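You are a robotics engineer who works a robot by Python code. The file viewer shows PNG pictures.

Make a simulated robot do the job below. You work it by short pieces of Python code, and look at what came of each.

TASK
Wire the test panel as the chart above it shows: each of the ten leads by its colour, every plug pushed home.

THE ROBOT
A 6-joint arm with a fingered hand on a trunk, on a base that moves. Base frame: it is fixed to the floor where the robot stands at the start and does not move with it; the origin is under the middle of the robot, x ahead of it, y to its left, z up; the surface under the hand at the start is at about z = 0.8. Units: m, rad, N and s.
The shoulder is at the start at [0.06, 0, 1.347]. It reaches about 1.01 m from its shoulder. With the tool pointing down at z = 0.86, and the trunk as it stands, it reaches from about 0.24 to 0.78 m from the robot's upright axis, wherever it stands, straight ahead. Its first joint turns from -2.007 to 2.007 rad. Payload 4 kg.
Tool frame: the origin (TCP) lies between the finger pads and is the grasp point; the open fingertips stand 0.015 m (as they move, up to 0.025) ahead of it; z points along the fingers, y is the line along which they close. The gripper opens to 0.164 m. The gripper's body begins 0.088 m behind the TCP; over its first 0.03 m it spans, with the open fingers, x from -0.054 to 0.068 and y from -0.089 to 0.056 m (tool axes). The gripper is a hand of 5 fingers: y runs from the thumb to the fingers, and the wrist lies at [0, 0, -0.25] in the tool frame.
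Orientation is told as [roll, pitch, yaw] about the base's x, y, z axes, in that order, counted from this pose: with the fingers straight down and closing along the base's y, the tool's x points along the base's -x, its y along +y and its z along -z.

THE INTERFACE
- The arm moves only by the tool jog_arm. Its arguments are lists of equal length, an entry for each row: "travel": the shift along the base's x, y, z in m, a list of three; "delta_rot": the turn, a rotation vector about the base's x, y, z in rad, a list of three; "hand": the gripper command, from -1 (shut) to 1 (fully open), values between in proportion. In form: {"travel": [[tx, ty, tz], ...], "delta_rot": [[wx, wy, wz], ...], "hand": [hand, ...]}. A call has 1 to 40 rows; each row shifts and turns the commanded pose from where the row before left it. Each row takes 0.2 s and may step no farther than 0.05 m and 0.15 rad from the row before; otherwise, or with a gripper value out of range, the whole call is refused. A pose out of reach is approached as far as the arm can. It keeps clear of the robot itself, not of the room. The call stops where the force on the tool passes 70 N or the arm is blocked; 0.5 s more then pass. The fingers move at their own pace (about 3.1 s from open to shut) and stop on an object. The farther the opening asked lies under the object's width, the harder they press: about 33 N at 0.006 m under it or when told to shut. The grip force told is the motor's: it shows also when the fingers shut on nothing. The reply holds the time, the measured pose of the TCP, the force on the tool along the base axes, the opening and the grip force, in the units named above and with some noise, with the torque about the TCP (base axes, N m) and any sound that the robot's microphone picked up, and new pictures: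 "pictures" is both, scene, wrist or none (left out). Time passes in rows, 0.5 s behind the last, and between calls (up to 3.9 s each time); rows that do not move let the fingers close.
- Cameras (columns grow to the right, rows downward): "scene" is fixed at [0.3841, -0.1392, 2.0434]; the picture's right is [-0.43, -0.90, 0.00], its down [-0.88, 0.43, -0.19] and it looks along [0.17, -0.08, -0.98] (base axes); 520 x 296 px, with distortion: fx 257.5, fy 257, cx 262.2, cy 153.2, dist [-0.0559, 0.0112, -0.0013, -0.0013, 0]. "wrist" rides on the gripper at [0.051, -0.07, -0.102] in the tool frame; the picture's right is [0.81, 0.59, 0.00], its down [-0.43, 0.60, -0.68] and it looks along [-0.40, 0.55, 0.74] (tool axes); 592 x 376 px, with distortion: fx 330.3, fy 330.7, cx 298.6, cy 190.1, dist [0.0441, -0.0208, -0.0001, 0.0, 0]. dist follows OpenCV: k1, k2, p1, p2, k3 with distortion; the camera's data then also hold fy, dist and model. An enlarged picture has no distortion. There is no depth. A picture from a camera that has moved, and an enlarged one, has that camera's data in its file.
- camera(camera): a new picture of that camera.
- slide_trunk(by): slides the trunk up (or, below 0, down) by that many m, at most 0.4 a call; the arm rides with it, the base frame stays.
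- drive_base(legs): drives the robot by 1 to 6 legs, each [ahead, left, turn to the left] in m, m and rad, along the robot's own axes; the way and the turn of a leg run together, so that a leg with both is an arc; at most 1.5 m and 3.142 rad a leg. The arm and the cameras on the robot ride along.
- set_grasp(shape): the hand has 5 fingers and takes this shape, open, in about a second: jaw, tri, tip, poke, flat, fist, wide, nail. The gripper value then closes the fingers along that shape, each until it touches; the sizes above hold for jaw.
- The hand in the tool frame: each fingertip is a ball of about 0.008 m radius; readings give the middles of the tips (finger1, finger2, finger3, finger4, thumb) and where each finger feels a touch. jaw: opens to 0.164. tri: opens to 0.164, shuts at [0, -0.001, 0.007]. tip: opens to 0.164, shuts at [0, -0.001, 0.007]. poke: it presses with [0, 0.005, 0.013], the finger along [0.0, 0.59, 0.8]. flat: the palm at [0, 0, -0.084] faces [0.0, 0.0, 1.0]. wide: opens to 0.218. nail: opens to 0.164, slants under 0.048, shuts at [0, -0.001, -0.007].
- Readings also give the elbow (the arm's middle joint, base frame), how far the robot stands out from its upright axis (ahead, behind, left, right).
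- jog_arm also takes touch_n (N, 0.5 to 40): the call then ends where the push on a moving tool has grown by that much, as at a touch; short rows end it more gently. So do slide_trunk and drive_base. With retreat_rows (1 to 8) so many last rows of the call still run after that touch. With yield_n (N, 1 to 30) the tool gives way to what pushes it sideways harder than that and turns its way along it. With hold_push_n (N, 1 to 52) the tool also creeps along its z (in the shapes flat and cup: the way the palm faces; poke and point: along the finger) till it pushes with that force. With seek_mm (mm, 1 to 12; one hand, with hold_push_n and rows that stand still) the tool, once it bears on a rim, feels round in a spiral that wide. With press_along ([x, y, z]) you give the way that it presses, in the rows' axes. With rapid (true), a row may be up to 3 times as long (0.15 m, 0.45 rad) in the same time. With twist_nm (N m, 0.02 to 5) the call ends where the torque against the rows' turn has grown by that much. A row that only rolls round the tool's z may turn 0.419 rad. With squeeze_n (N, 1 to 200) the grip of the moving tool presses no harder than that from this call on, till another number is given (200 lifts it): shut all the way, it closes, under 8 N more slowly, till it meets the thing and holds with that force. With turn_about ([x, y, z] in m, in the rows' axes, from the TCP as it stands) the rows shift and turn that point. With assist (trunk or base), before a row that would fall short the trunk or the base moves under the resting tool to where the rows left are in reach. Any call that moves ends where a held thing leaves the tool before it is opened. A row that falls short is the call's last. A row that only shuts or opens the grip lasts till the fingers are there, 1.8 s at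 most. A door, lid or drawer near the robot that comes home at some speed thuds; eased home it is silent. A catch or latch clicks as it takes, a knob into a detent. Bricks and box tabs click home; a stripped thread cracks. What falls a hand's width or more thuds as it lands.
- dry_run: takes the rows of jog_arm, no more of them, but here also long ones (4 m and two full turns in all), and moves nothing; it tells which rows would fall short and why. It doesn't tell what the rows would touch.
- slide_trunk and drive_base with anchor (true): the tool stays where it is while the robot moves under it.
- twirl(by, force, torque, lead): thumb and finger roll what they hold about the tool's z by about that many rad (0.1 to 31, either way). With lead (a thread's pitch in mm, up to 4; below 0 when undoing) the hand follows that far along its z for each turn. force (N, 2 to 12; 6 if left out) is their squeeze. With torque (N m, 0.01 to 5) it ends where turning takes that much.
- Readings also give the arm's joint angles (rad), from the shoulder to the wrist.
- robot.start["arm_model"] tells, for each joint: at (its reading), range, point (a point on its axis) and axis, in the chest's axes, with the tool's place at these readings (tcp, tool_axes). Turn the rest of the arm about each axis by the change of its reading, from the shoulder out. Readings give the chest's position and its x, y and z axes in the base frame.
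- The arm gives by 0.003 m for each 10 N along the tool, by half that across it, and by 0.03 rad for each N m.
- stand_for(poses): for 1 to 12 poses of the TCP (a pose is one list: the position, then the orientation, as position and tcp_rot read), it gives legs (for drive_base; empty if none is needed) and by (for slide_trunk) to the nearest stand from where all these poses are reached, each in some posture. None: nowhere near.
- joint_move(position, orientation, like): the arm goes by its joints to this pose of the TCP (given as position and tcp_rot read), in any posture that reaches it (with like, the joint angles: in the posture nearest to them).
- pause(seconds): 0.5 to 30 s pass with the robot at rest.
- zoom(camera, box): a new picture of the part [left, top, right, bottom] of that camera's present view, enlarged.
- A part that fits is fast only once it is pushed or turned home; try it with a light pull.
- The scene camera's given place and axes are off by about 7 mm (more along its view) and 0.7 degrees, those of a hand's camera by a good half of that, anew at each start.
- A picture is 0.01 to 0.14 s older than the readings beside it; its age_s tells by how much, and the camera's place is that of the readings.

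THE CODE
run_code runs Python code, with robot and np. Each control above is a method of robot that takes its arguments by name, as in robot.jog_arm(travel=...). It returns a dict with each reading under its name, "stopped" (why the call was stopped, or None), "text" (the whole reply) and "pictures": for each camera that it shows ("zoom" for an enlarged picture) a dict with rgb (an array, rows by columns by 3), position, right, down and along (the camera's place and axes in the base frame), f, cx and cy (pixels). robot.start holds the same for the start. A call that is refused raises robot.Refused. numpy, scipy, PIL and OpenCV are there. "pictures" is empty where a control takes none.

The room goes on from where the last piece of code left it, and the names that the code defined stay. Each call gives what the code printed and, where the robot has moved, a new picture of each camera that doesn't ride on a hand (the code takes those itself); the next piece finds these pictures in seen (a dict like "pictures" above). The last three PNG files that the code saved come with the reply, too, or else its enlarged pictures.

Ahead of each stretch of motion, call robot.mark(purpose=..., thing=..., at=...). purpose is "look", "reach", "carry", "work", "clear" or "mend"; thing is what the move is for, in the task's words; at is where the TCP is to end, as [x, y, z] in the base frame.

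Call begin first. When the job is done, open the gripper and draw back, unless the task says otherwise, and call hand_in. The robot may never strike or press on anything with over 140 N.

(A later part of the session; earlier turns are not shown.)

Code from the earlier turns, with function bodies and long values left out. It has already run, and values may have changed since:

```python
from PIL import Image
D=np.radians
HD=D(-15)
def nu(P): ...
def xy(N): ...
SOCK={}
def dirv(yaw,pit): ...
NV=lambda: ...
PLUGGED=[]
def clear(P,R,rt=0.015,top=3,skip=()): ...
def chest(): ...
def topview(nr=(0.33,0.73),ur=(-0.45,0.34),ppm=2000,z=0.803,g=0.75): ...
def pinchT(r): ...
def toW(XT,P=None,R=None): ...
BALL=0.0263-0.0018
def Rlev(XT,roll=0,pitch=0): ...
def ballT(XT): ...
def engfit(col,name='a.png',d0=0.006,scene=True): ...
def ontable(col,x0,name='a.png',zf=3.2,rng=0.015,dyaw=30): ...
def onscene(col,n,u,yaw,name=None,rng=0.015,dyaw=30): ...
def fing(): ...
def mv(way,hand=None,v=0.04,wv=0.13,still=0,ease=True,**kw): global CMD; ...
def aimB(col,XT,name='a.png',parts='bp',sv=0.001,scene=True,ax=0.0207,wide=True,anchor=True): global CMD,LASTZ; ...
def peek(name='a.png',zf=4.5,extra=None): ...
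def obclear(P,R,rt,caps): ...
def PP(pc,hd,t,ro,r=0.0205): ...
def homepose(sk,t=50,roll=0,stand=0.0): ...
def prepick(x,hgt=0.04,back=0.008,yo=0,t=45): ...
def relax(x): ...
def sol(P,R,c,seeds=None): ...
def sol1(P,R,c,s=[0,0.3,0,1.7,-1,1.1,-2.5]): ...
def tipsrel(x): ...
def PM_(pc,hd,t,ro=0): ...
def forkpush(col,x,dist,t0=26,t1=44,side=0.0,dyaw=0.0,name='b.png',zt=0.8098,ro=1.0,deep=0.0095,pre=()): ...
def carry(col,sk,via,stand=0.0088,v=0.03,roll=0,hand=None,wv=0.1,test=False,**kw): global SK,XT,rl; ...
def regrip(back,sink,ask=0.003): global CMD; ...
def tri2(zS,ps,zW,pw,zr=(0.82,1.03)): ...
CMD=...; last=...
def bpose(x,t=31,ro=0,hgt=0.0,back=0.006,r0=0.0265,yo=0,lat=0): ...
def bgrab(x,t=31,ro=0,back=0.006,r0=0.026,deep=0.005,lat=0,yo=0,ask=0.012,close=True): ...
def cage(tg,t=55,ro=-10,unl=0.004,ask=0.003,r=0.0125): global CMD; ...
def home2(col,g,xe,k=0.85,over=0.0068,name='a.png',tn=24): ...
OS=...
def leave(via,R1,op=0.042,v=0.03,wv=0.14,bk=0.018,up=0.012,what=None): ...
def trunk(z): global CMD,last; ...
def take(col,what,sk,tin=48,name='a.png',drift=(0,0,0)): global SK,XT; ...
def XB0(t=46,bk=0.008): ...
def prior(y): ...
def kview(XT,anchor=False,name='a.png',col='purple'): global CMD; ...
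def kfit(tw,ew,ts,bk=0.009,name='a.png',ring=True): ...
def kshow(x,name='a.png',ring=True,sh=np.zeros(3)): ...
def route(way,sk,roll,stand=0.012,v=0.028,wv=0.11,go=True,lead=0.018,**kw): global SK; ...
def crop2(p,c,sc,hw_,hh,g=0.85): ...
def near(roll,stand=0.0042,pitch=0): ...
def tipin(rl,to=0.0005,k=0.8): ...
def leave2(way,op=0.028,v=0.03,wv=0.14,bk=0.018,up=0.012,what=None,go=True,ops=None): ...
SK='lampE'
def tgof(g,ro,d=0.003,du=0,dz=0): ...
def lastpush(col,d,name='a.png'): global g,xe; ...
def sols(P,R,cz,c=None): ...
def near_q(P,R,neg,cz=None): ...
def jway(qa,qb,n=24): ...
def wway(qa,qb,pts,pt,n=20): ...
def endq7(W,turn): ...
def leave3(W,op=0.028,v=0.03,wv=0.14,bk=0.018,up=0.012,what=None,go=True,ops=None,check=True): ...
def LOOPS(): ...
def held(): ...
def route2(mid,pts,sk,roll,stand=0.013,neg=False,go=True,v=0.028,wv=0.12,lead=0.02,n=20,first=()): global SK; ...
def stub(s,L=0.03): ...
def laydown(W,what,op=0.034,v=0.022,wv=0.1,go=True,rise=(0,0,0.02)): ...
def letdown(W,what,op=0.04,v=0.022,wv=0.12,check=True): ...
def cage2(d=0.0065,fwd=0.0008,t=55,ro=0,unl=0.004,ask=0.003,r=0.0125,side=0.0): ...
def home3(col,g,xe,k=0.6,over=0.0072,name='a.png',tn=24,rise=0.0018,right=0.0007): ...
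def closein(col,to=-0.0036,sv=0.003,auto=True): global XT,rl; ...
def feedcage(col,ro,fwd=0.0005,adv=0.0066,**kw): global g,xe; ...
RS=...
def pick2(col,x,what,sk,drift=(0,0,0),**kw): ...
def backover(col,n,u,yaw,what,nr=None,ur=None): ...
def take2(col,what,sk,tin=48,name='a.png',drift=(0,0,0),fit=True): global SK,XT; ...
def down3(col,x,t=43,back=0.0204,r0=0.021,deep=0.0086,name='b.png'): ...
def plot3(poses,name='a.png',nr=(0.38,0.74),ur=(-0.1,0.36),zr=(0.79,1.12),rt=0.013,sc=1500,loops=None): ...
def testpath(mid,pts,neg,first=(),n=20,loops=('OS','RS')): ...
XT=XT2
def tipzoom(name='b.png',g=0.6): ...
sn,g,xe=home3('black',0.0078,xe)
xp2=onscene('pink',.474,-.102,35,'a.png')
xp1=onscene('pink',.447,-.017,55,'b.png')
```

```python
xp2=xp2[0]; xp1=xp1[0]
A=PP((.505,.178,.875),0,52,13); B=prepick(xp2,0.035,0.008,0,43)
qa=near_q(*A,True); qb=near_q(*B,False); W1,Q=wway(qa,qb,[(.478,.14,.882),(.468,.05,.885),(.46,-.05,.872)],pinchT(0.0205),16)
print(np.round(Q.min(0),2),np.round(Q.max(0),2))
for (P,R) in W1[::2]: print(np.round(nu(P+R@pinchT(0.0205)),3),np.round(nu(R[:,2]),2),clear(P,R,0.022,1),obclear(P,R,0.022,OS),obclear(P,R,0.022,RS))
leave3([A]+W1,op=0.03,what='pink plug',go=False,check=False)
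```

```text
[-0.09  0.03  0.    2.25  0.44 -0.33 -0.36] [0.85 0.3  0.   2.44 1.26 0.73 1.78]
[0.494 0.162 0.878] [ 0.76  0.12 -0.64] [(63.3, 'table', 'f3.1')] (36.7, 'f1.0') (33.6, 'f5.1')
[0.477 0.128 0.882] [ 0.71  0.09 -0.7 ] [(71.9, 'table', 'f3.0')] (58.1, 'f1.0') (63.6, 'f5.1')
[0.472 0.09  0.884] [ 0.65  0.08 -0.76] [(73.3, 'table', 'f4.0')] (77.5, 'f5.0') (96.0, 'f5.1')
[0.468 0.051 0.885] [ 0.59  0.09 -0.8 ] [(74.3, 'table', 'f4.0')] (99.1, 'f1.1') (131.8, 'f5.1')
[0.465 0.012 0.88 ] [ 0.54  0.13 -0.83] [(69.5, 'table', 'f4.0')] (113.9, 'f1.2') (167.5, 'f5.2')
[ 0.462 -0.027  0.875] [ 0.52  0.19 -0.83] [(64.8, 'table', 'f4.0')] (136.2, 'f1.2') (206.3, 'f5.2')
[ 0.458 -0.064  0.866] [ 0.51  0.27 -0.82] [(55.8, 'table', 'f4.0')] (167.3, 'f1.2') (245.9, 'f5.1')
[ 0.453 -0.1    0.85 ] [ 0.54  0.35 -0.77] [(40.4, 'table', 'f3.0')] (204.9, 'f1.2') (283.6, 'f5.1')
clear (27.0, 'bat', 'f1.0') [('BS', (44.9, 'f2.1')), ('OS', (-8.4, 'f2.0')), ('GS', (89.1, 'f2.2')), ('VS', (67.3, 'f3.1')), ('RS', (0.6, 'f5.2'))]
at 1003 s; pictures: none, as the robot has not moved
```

```python
leave3([A]+W1,op=0.03,what='pink plug',check=False,v=0.03)
x,_=ontable('pink',xp2,'a.png',zf=2.4,rng=0.008,dyaw=15); Image.fromarray(topview()).save('b.png')
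```

```text
clear (27.0, 'bat', 'f1.0') [('BS', (44.9, 'f2.1')), ('OS', (-8.4, 'f2.0')), ('GS', (89.1, 'f2.2')), ('VS', (67.3, 'f3.1')), ('RS', (0.6, 'f5.2'))]
t 1008.0 nu [ 0.4566 -0.1146  0.8571] err [-0.  -0.9 -1.9] F [0.  0.6 0.3] stop None [] q [0.848, 0.3, 0.0, 2.251, 1.271, 0.724, -0.367]
pink nu [ 0.4735 -0.103   0.8066] d [-0.4 -1.3 -0.2] yaw 36.0 pitch -1.4 [36] 0.19 [0.2 0.1 0.4 0.6 1.6]
at 1008 s; pictures: scene, a.png, b.png
```

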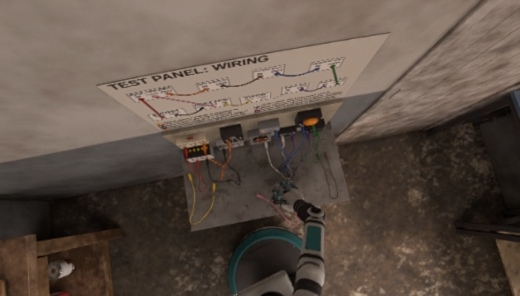

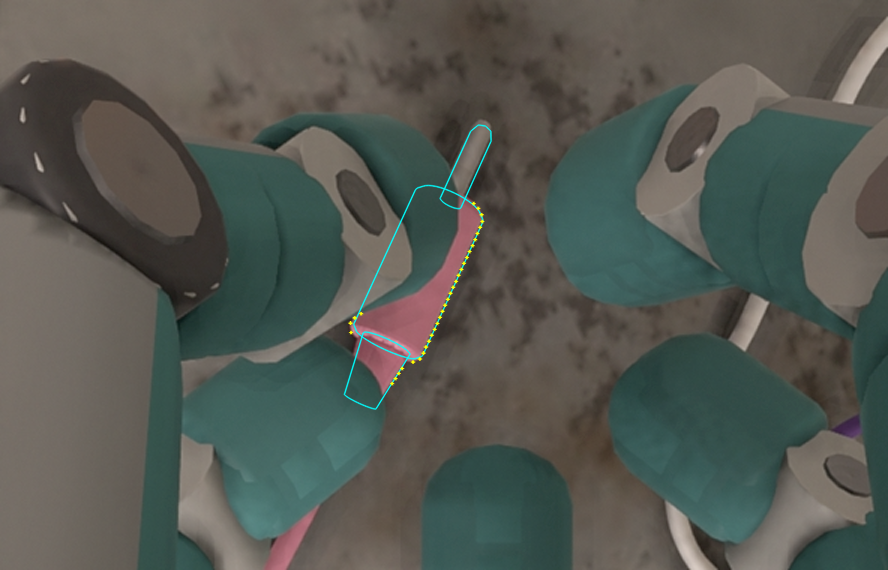

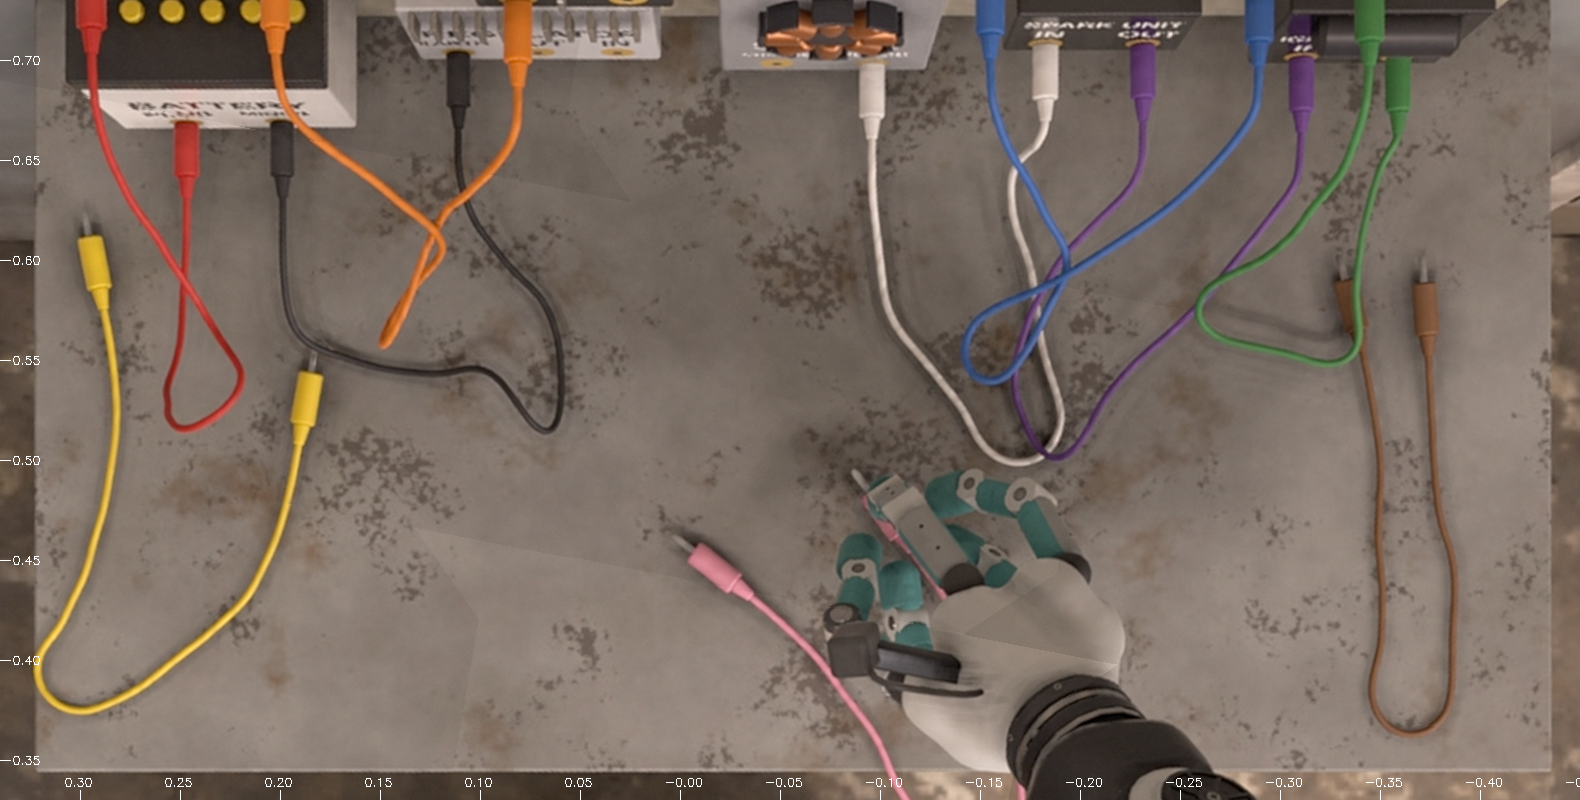

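```python
robot.mark(purpose='reach',thing='pink plug',at=x[:3].tolist())
ok,x2=pick2('pink',x,'pink plug to regulator out','regO',drift=(0.003,0.002,0)); print(ok)
```

```text
t 1010.7 nu [ 0.4638 -0.1107  0.8205] F [-1.7  0.5 12.9] stop None []
r [21.2 22.  16.3 17.2 20.5] z [6.9 7.3 4.1 3.9 7.5] pair gap 23.0 w 0.0262 g 0.0 touch(fwd,left,up) 3:[ -0.2 -11.4  -9. ] 4:[-0.7 10.8 -9.2]
pink nu [ 0.4736 -0.1025  0.8069] d [0.1 0.5 0.3] yaw 36.0 pitch -2.6 [26] 0.55 [0.2 0.1 0.4 0.8 1.6]
rel [-19.1   0.1   2.5] Fz 12.9
1 [ 6.4 -1.7 23.2] z 829.8
2 [ -3.1 -21.6  13.1] z 820.1
3 [-19.3 -11.4   1.4] z 809.1
4 [-19.1  11.6   1.9] z 809.6
5 [-3.6 18.6 12.3] z 819.3
t 1011.7 nu [ 0.4638 -0.1107  0.8155] F [-2.4 -1.3  9.1] stop None []
r [10.  12.3 10.3 10.8 13. ] z [4.3 4.2 4.5 3.7 6.6] pair gap 16.6 w 0.0143 g 4.9 touch(fwd,left,up) 3:[ 2.5 -6.3 -1.9] 4:[-18.9  17.9 -11.1]
t 1016.9 nu [ 0.4639 -0.1105  0.8154] F [-2.  -1.3  6.8] stop None []
r [10.  12.3 10.3 10.8 13.3] z [4.3 4.2 4.5 3.7 6. ] pair gap 16.6 w 0.0143 g 5.1 touch(fwd,left,up) 3:[ 3.  -6.4 -2. ] 4:[ 2.7  6.5 -1.7]
t 1018.6 nu [ 0.4674 -0.1072  0.8335] F [-0.6  0.4 -0.2] stop None []
r [ 8.9 11.4 11.3 10.6 13.3] z [3.5 5.6 4.5 4.5 6. ] pair gap 15.4 w 0.0132 g 5.3 touch(fwd,left,up) 3:[ 3.  -4.8 -0.6] 4:[ 3.2  6.2 -1.3]
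held: yaw 34.6 pitch -1.1 pinch [-18.1  -0.5   1.3] [35, 50] 0.38 [0.3 0.1 0.7 0.4 0.9] [0.8 1.1 0. ]
in-hand pitch 43.7
True
at 1019 s; pictures: scene, b.png, a.png
```

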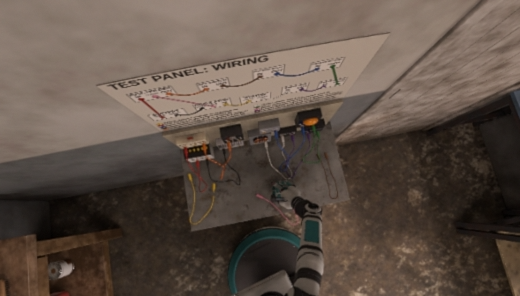

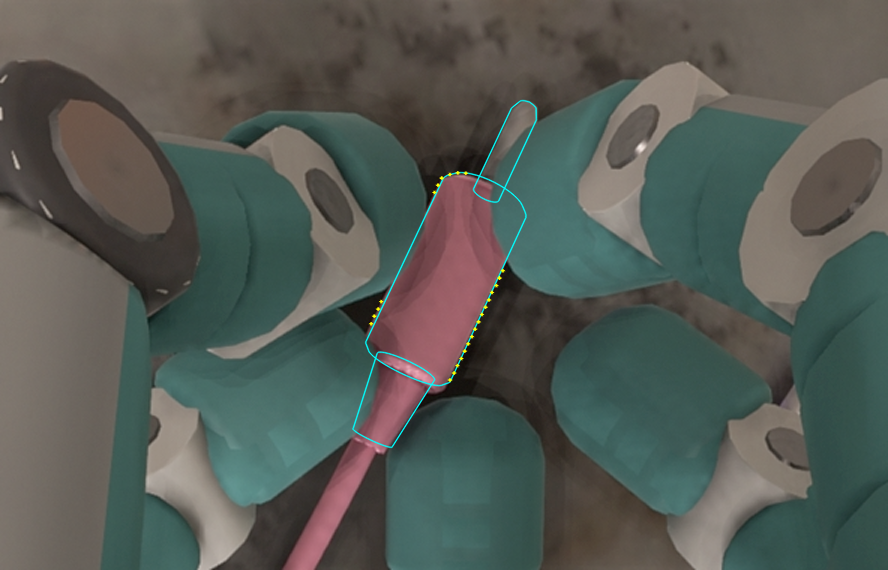

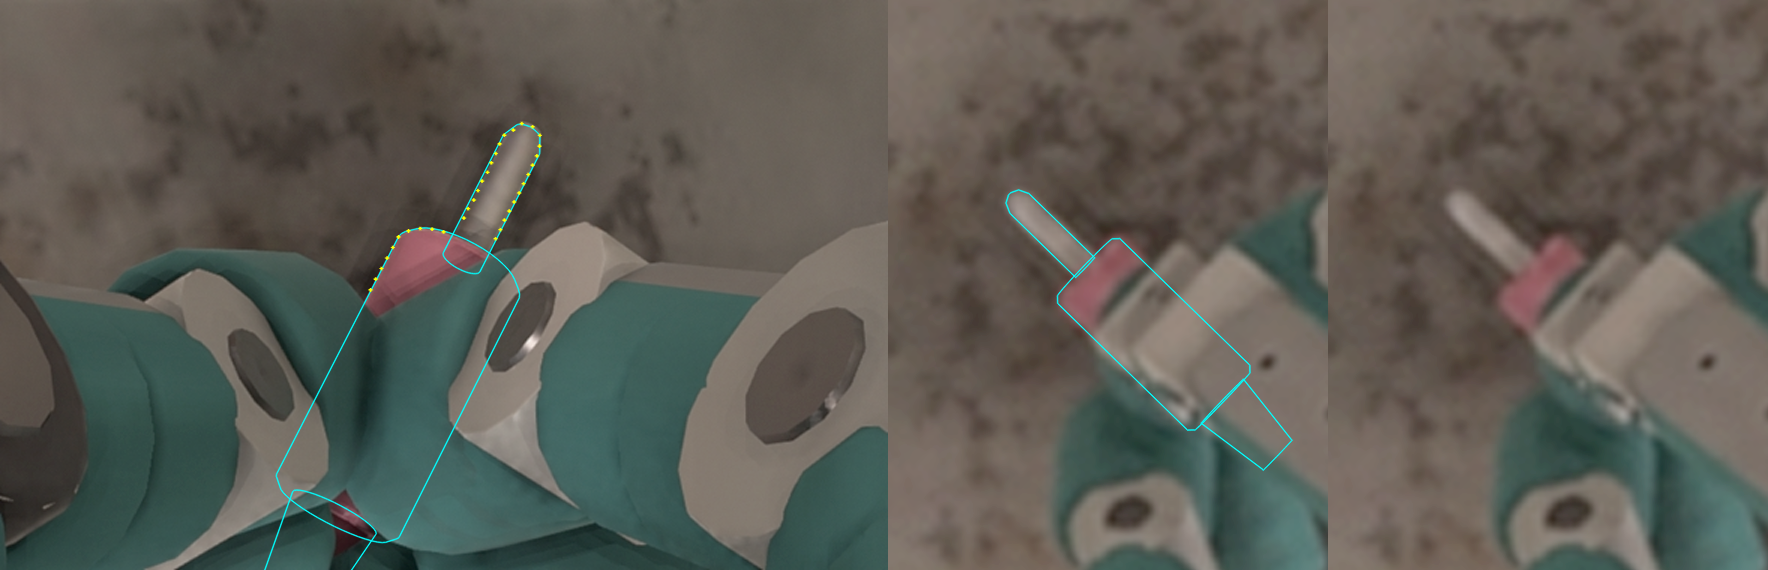

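```python
way=[((.495,-.09,.855),26,44,6),((.545,-.035,.868),12,44,24),((.59,.035,.866),3,44,40)]
route(way,'regO',45,stand=0.012,go=False)
for ro in (35,45,55):
    Ri=Rlev(XT,D(ro)); tg=SOCK['regO']-NV()*0.012-Ri@ballT(XT); print(ro,clear(tg+NV()*0.019,Ri,0.012,3),obclear(tg,Ri,0.012,OS))
```

```text
clear (21.4, 'fins', 'f1.1') blue (25.9, 'f2.2') orange (36.8, 'f5.2') in [(5.8, 'fins', 'f1.1'), (11.0, 'reg', 'f1.1')]
    [ 0.75  0.33  0.    2.2   1.36  0.67 -0.18] min|q6| 0.67
    [0.63 0.39 0.   2.12 1.49 0.68 0.21] min|q6| 0.67
    [0.5  0.48 0.   2.07 1.78 0.72 0.33] min|q6| 0.69
    [0.44 0.56 0.   2.01 1.9  0.74 0.33] min|q6| 0.73
    [0.43 0.59 0.   1.95 1.88 0.73 0.37] min|q6| 0.73
35 [(1.5, 'fins', 'f1.1'), (8.5, 'reg', 'f1.1'), (9.0, 'plug_keyI', 'cam')] (13.9, 'cam')
45 [(3.4, 'fins', 'f1.1'), (8.5, 'reg', 'f1.1'), (16.0, 'plug_regE', 'f4.0')] (37.9, 'cam')
55 [(5.6, 'fins', 'f1.2'), (8.5, 'reg', 'f1.1'), (17.1, 'plug_regE', 'f4.0')] (48.3, 'f5.2')
at 1019 s; pictures: none, as the robot has not moved
```

```python
ok=route(way,'regO',46,stand=0.012,v=0.022); print(ok)
XT,rl=aimB('pink',XT); Image.fromarray(topview()).save('b.png')
```

```text
clear (21.6, 'fins', 'f1.1') blue (25.9, 'f2.2') orange (37.7, 'f5.2') in [(6.0, 'fins', 'f1.1'), (11.0, 'reg', 'f1.1')]
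t 1024.6 nu [0.6402 0.0582 0.8652] err [ 1.4 -0.7  0.3] F [ 0.2  0.  -0.1] stop None []
r [ 8.9 11.4 11.3 10.6 12.1] z [3.5 5.6 4.5 5.2 5.6] pair gap 15.5 w 0.0099 g 8.1 touch(fwd,left,up) 3:[ 3.4 -6.7  0.1]
True
cands [(np.float64(34.5), [1.2, -0.8]), (np.float64(34.3), [1.8, -2.0]), (np.float64(34.0), [2.1, -2.7]), (np.float64(33.2), [2.3, -3.3]), (np.float64(20.9), [-2.3, 8.6])]
ring [-0.7 -0.3 -0.5] 96 scene [0. 0. 0.] 0.12 | ball rel [-9.3  0.9 -1. ] yaw 1.1 pitch -0.6 pinch [-19.2  -1.1   1.5] [36, 43] 0.38 [0.4 0.3 0.8 0.5 0.9] sh [-0.2  0.8  0. ]
at 1030 s; pictures: scene, a.png, b.png
```

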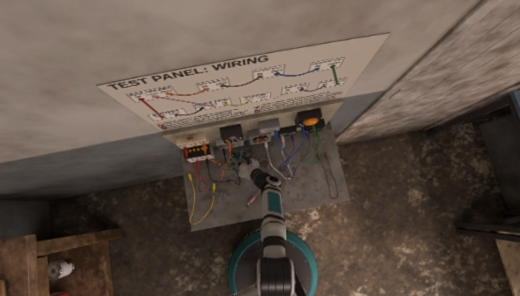

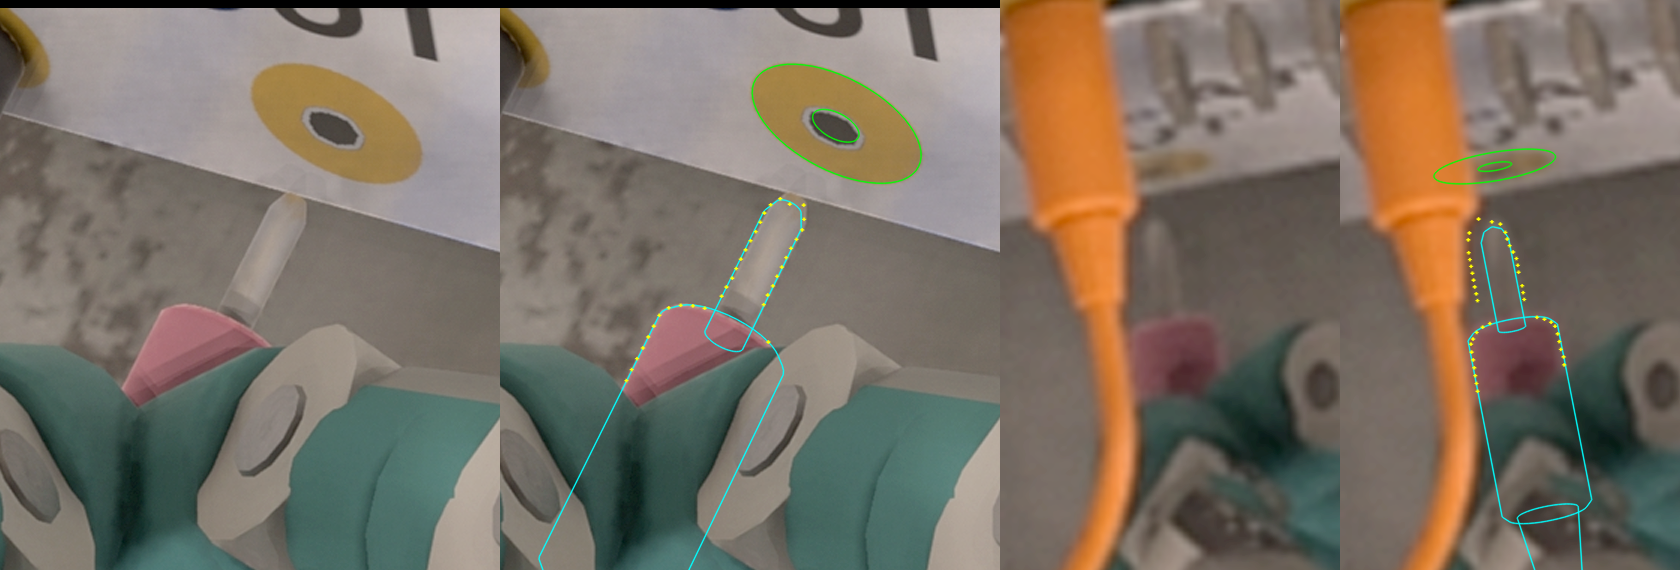

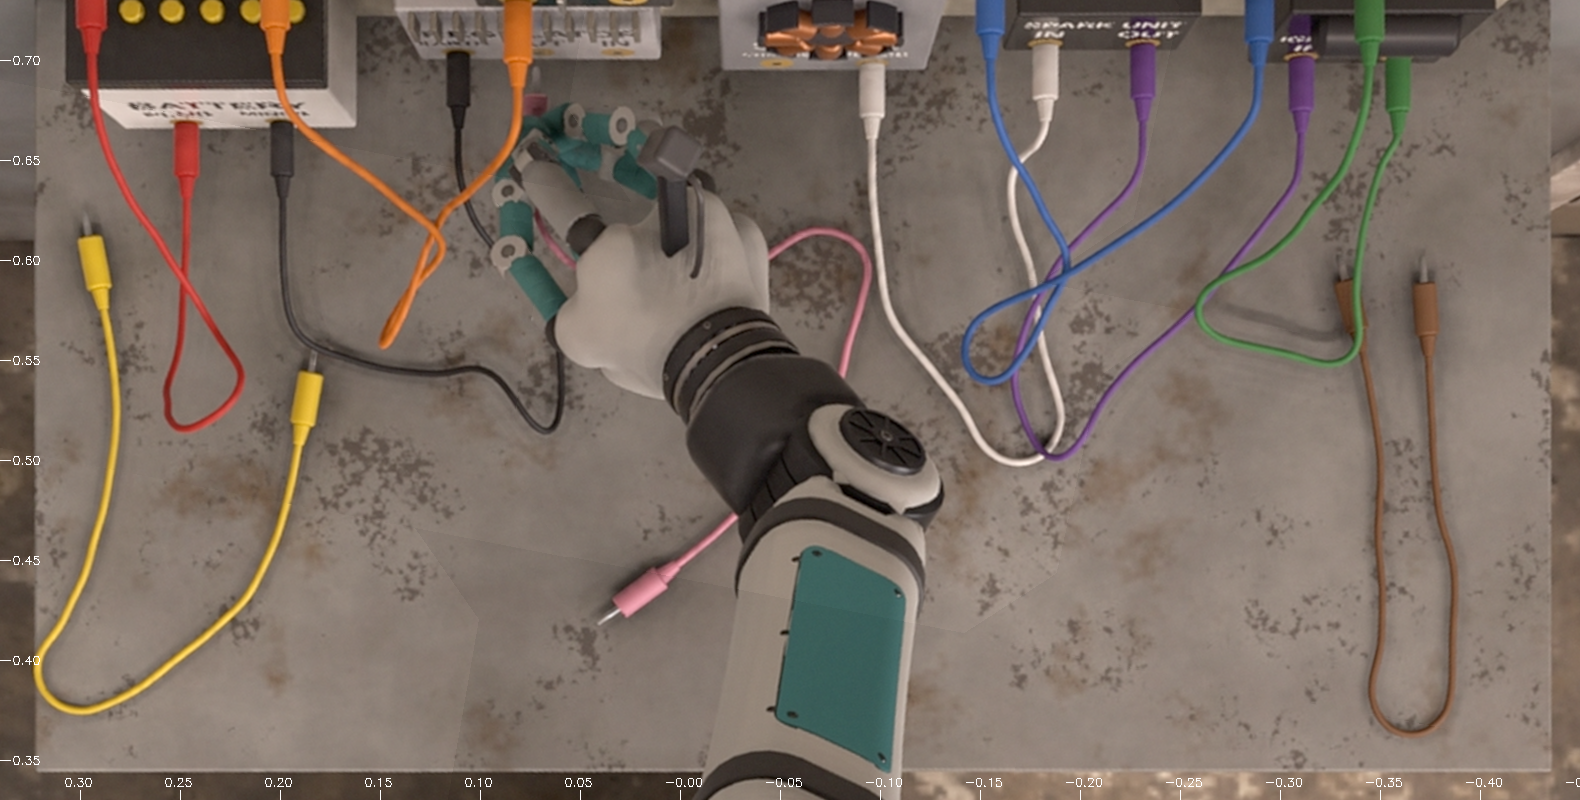

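```python
robot.mark(purpose='work',thing='push the pink plug into regulator out',at=(CMD[0]+NV()*0.025).tolist())
closein('pink')
```

```text
t 1030.9 nu [0.6447 0.0565 0.8661] err [-1.  -1.5 -0.3] F [-0.5 -0.9 -0.2] stop None []
cands [(np.float64(30.3), [4.0, -8.3])]
ring [-0.3  0.3 -0. ] 85 scene [0. 0. 0.] 0.1 | ball rel [-3.6  0.6 -3.7] yaw 4.2 pitch -8.5 pinch [-19.8  -0.3  -1. ] [33, 43] 0.31 [0.5 0.3 0.9 0.5 0.8] sh [-0.2  0.  -0. ]
at 1031 s; pictures: scene, b.png
```

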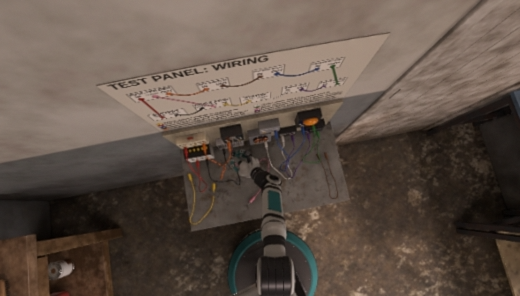

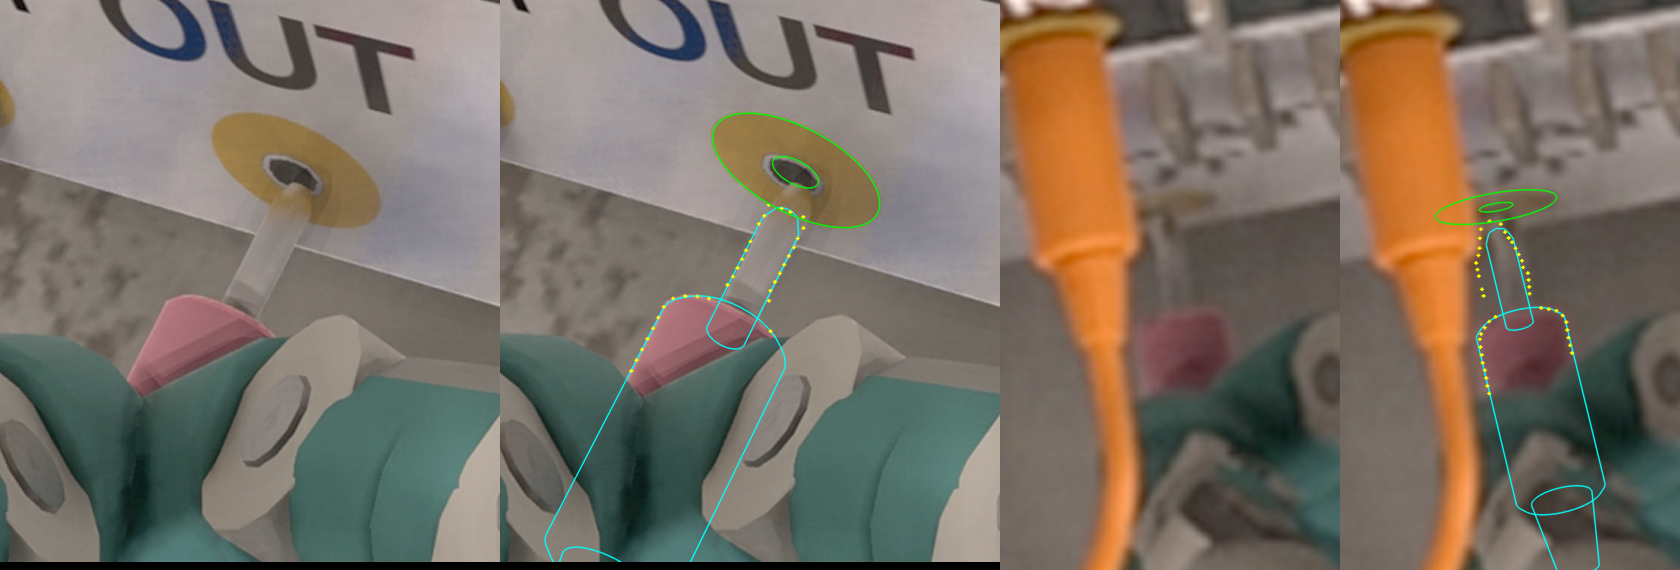

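```python
kview(XT,True,'a.png','pink'); tipzoom('b.png')
```

```text
ring [ 0.1 -0.1 -0. ] 88 scene [0. 0. 0.] 0.08
at 1034 s; pictures: a.png, b.png
```

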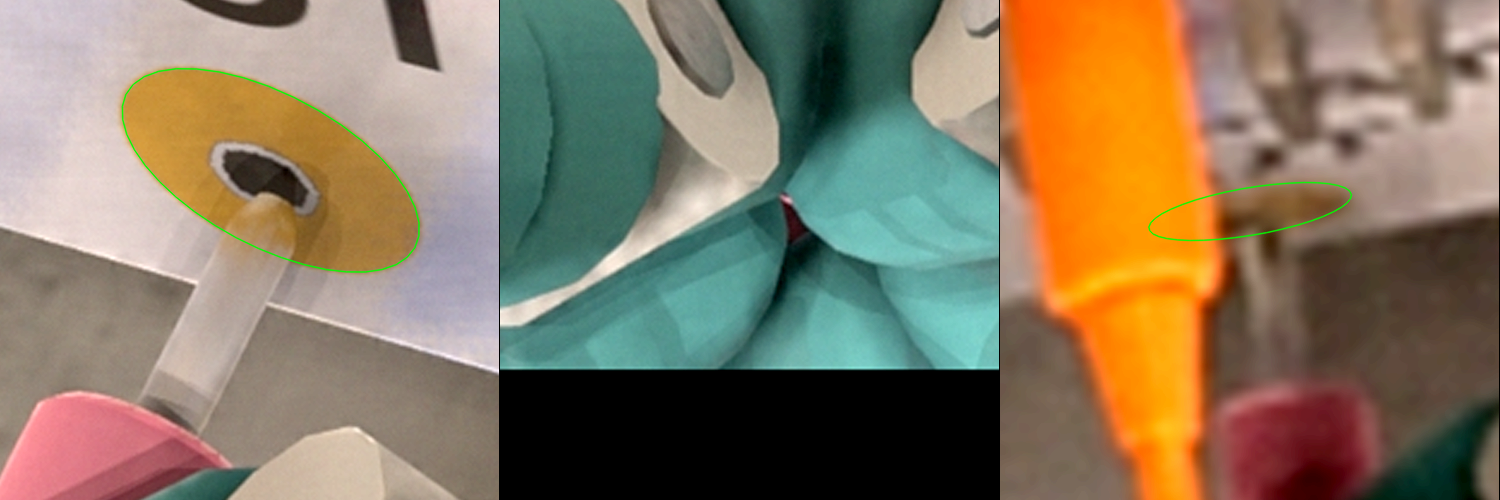

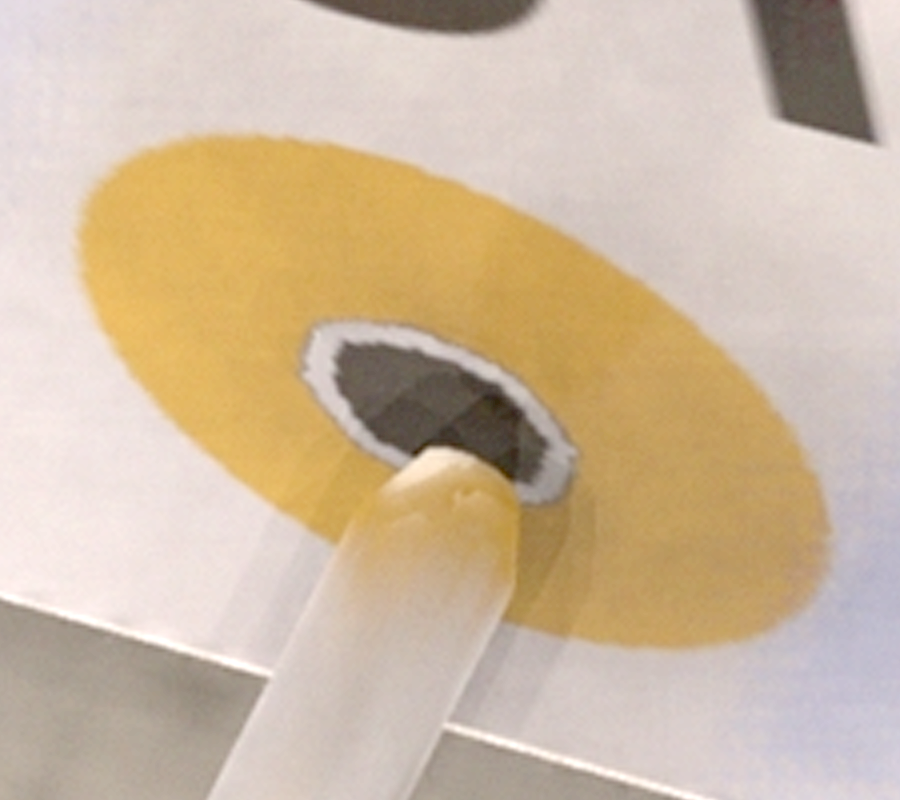

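```python
XT=kfit((256,230),None,(1270,256),bk=0.0192)
x=toW(XT); rl=nu(x[:3]+dirv(*x[3:5])*BALL-SOCK[SK])
```

```text
ball rel [-3.7 -1.4  1.3] yaw 1.8 pitch -0.8 pinch [-19.2  -0.    0. ] t_in 45.7 res [-0.1  0.   0.1 -0.1 -0.  -0.  -0.   0.  -0.3  0.4 -0.1]
at 1034 s; pictures: a.png
```

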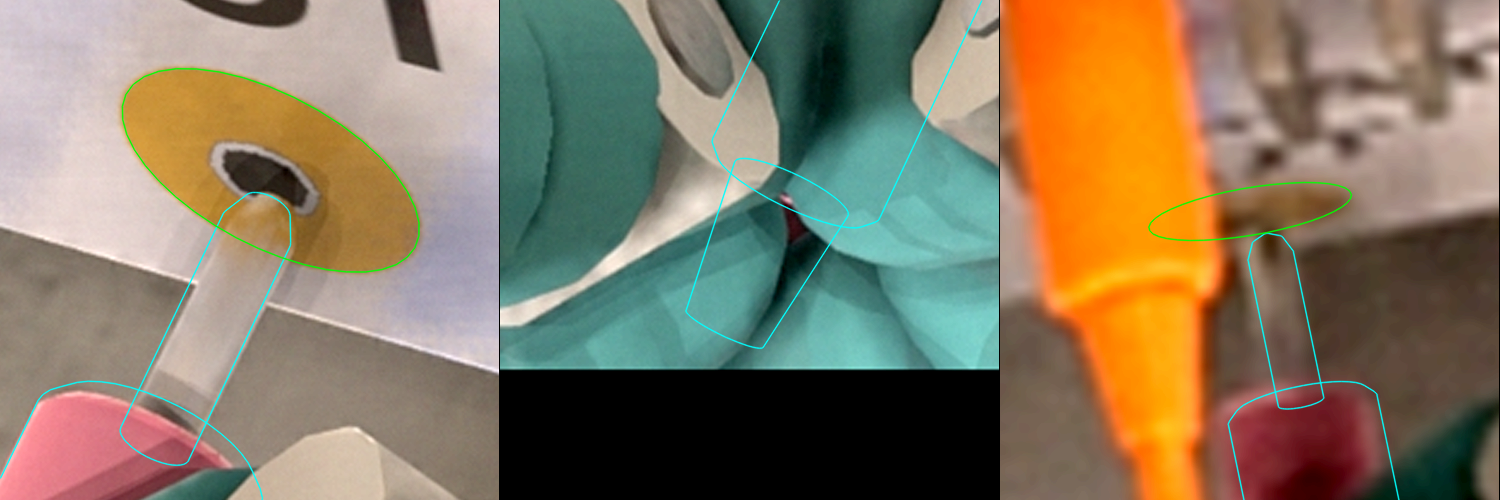

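```python
rl=np.array([-0.0037,-0.0014,0.0009]); tipin(rl,k=0.9); peek('a.png'); tipzoom('b.png')
```

```text
t 1037.1 nu [0.6492 0.0576 0.8661] err [-0.7 -0.9  0.5] F [1.3 1.  0.4] stop None []
r [ 8.9 11.4 11.3 10.6 12.1] z [3.5 5.6 4.5 5.2 5.6] pair gap 15.5 w 0.0099 g 8.3 touch(fwd,left,up) 3:[ 2.7 -6.2 -0.8]
at 1039 s; pictures: scene, a.png, b.png
```

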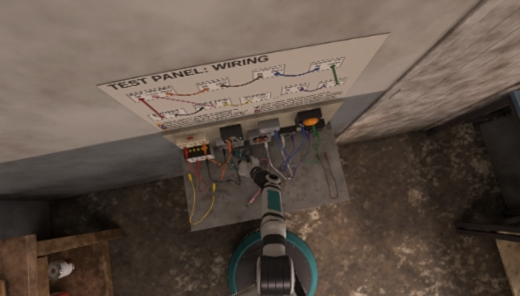

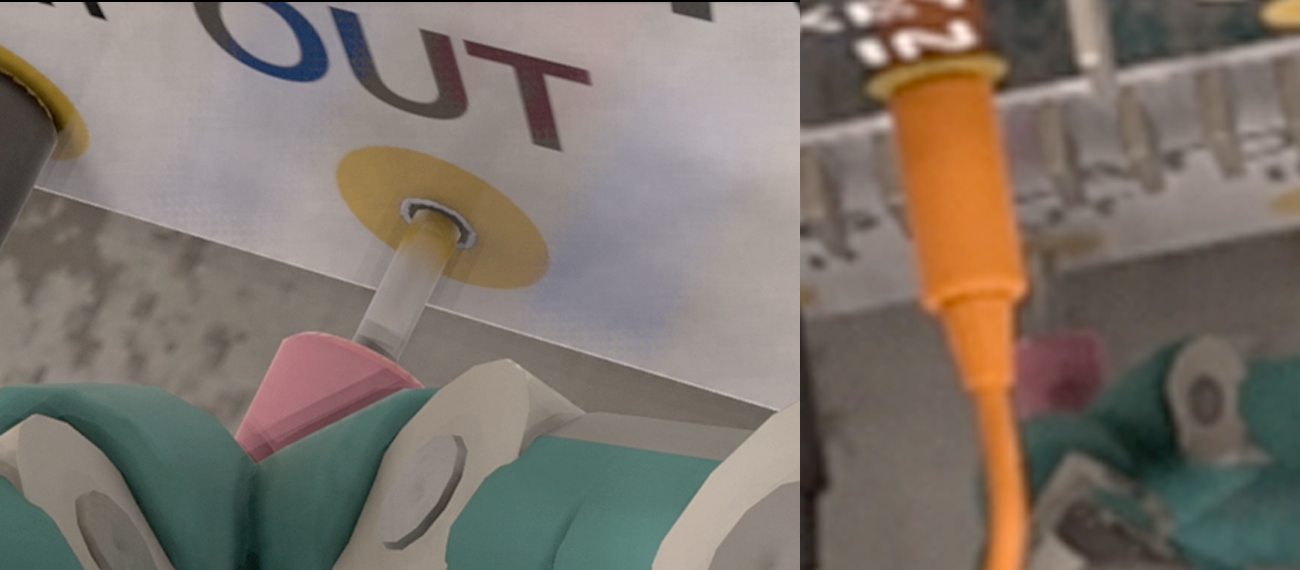

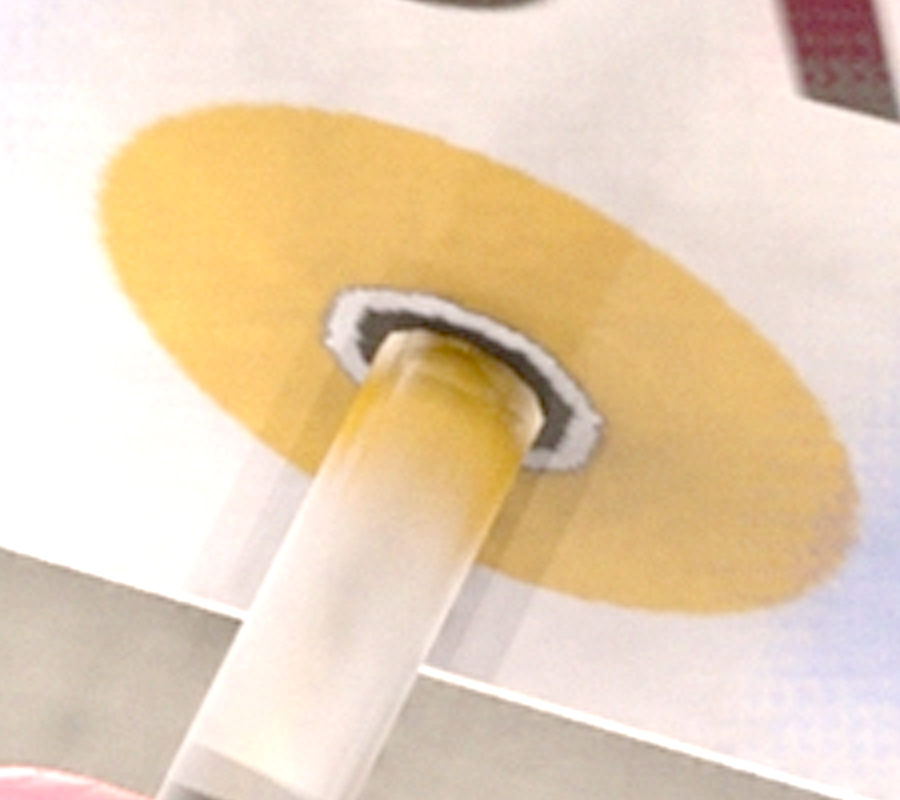

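```python
feedcage('pink',46,fwd=0.0003,adv=0.0072)
```

```text
t 1042.5 nu [0.6515 0.0585 0.8638] err [-5.3  0.4 -2. ] F [-8.8 -0.1 -0.1] stop None []
r [ 8.3 11.4 11.3 10.3 11.2] z [3.6 5.6 6.4 5.1 5.3] pair gap 14.8 w 0.0099 g 8.2 touch(fwd,left,up) 3:[ 2.7 -5.1 -1.9] 4:[ 3.1  4.7 -1.5]
gap 10.7 yaw -1.5 pitch 0.5 pinch rel [-40.3  -0.6  -0.9] ring [-0.7 -0.8 -0.7] 84 [10, 17] [0.4 0.3 0.7 1.1 1.8]
at 1043 s; pictures: scene, b.png
```

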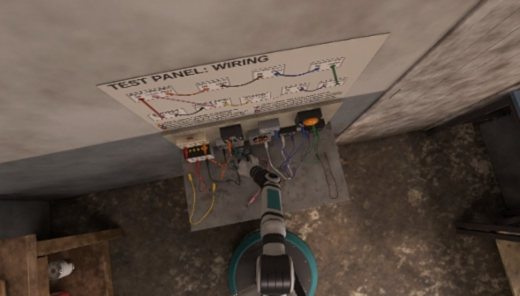

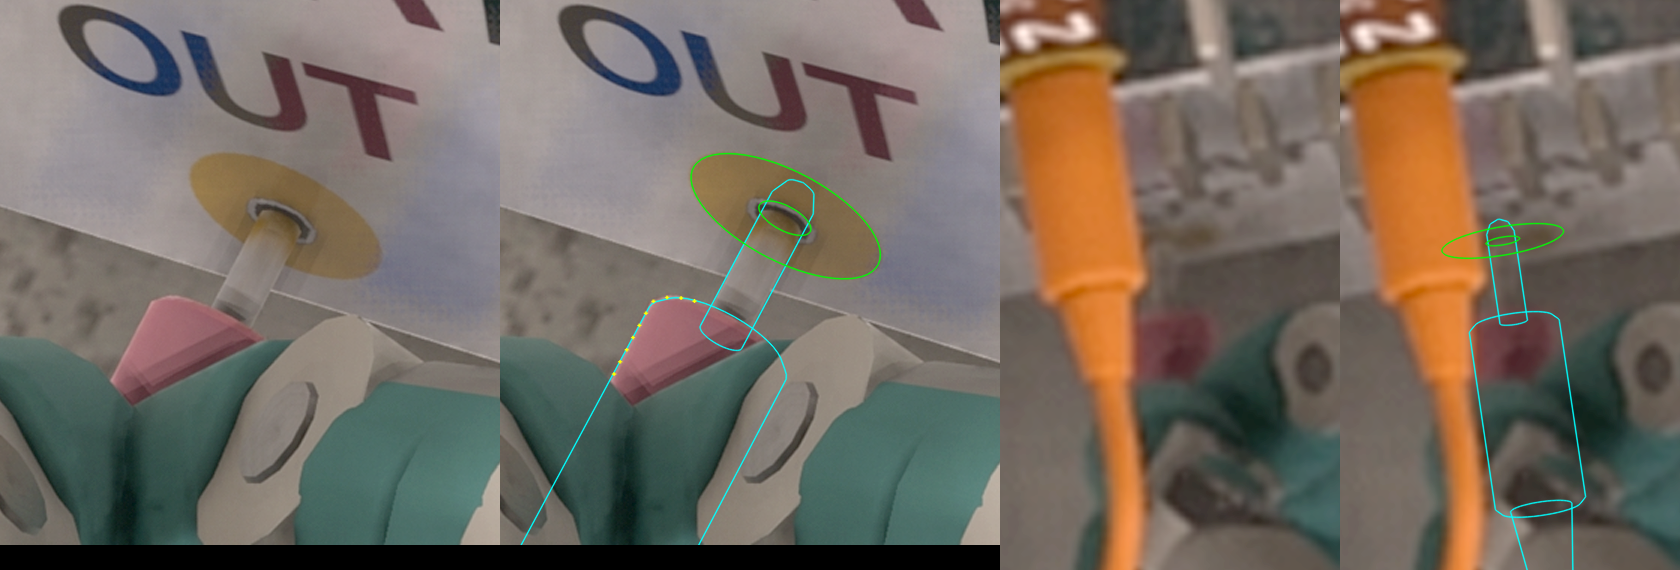

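```python
mv([(CMD[0]+xy([0.0038,-0.0004,0.0005]),CMD[1])],v=0.002,ease=False); fing()
g,xe=engfit('pink','b.png',0.008)
if g<0.009 and held(): cage2(ro=46,fwd=-0.0003); g,xe=engfit('pink','a.png',g)
```

```text
t 1045.4 nu [0.6543 0.0582 0.8649] err [-6.3  0.5 -1.4] F [-12.2  -0.7   0.2] stop None []
r [ 8.3 10.7 11.6 11.8 11.2] z [3.6 4.8 6.2 4.8 5.3] pair gap 15.8 w 0.0099 g 7.4 touch(fwd,left,up) 3:[ 3.6 -4.5 -2.2] 4:[ 3.8  5.1 -3.1]
gap 8.3 yaw -1.1 pitch -0.5 pinch rel [-38.4  -0.9  -0.2] ring [-0.6 -0.5 -0.5] 84 [9, 17] [0.3 0.3 0.7 1.2 2. ]
clear [(10.7, 'plug_regE', 'f4.0'), (14.2, 'reg', 'f1.0')] [('BS', 103.7), ('OS', 37.6), ('GS', 174.8), ('VS', 150.3), ('RS', 139.7)]
t 1050.2 nu [0.6509 0.0616 0.8616] F [-1.  -0.3  1.2] stop None []
r [12.  11.7 13.4 11.8 11.2] z [6.9 7.3 7.  7.4 6.4] pair gap 15.7 w 0.0046 g 6.0 touch(fwd,left,up) 1:[15.2  0.3 10. ] 2:[ 9.2 -5.3  7.7] 3:[ 1.1 -3.4  2.8] 4:[1.6 2.3 2. ] 5:[9.7 6.8 7.1]
gap 7.8 yaw 0.9 pitch 0.5 pinch rel [-39.9   4.   -5.4] ring [ 0.1 -0.4 -0.1] 86 [12, 23] [0.4 0.2 0.7 1.  1.9]
at 1050 s; pictures: scene, b.png, a.png
```

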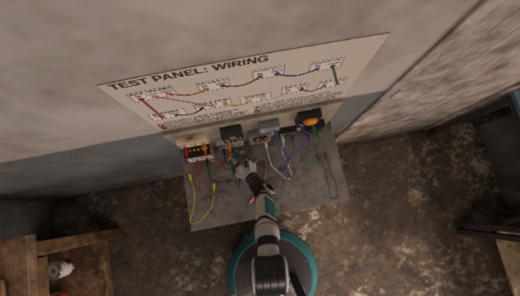

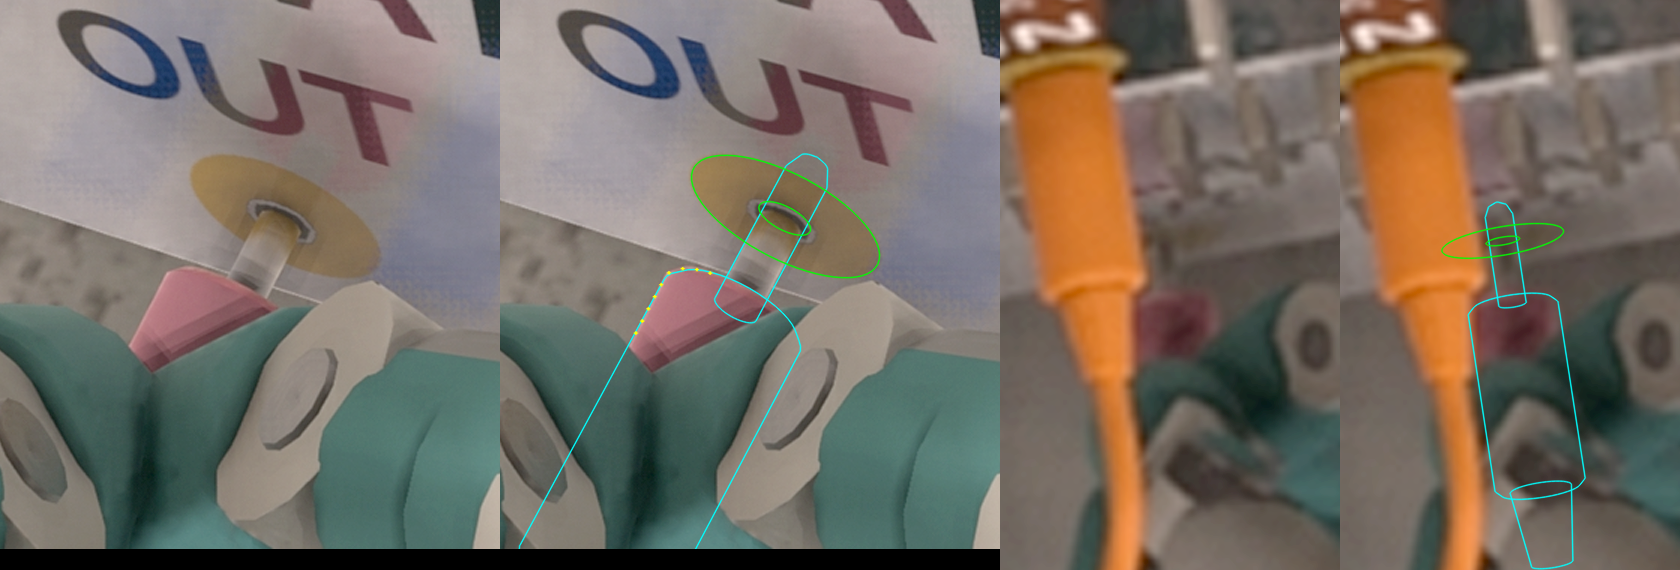

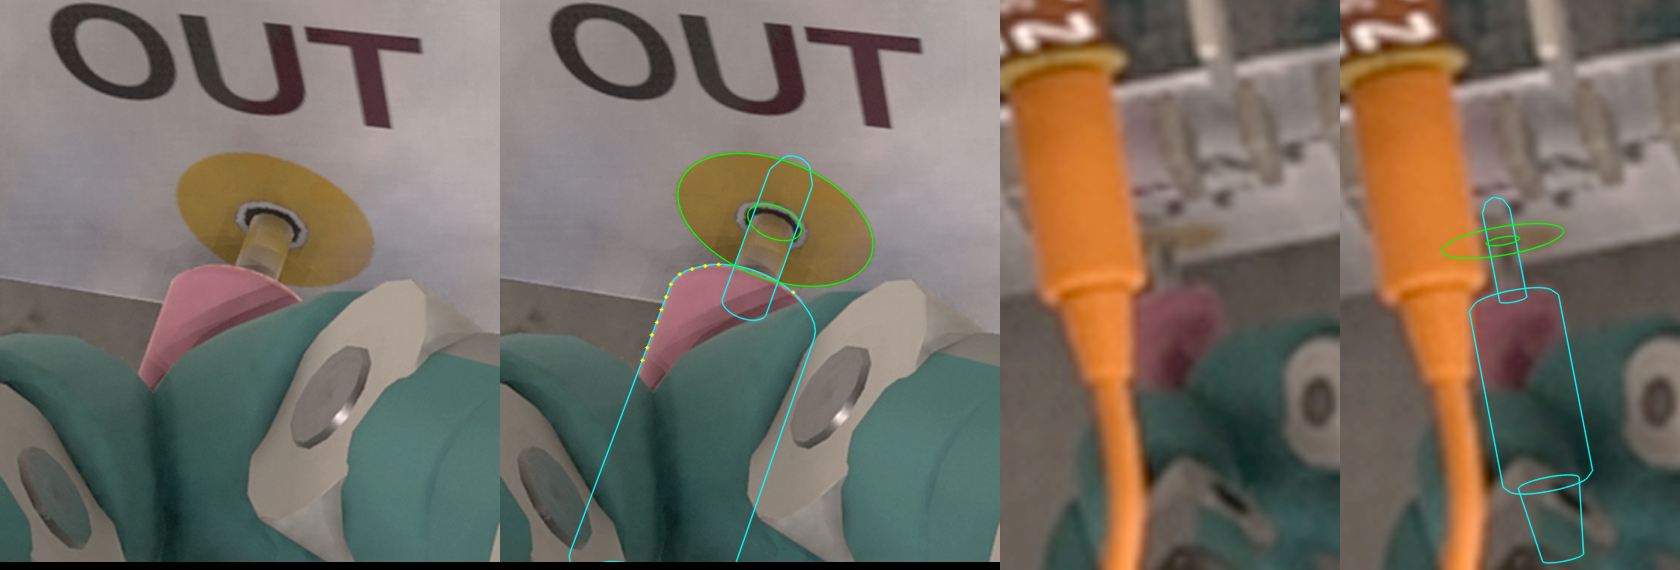

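```python
sn,g,xe=home3('pink',g,xe,over=0.0085); print(sn,PLUGGED)
```

```text
t 1051.9 nu [0.6587 0.06   0.8621] err [-8.5 -0.2 -0.5] F [-15.    2.2   3.9] stop None ['heard: snap']
r [ 9.9 10.7 13.4 11.8 10. ] z [5.8 6.7 7.  7.4 5.5] pair gap 15.7 w 0.0053 g 7.9 touch(fwd,left,up) 2:[ 8.9 -5.1  7.6] 3:[ 0.1 -3.5  2.8] 4:[3.  3.4 1.2] 5:[9.  5.3 7.4]
t 1053.0 nu [0.6586 0.0591 0.8617] err [ 2.2 -1.  -1.4] F [2.1 1.2 1.2] stop None []
r [ 9.9 11.6 12.8 10.7 10.1] z [5.8 7.5 7.1 6.9 7.2] pair gap 15.4 w 0.0053 g 6.6 touch(fwd,left,up) 2:[ 8.8 -5.6  5.1] 3:[ 0.6 -2.2  2.3] 4:[2.1 4.1 3.4] 5:[8.7 6.6 6.9]
gap 0.5 yaw 2.8 pitch 0.8 pinch rel [-31.6   2.3  -4.1] ring [ 0.  -1.9 -0.8] 39 [13, 18] [0.3 0.2 0.6 1.5 2.4]
True ['coilE', 'spaI', 'lampI', 'flaO', 'keyI', 'fusO', 'staP', 'spaO', 'lampE', 'regE', 'bat+', 'fusI', 'coilI', 'bat-', 'regO']
at 1053 s; pictures: scene, a.png
```

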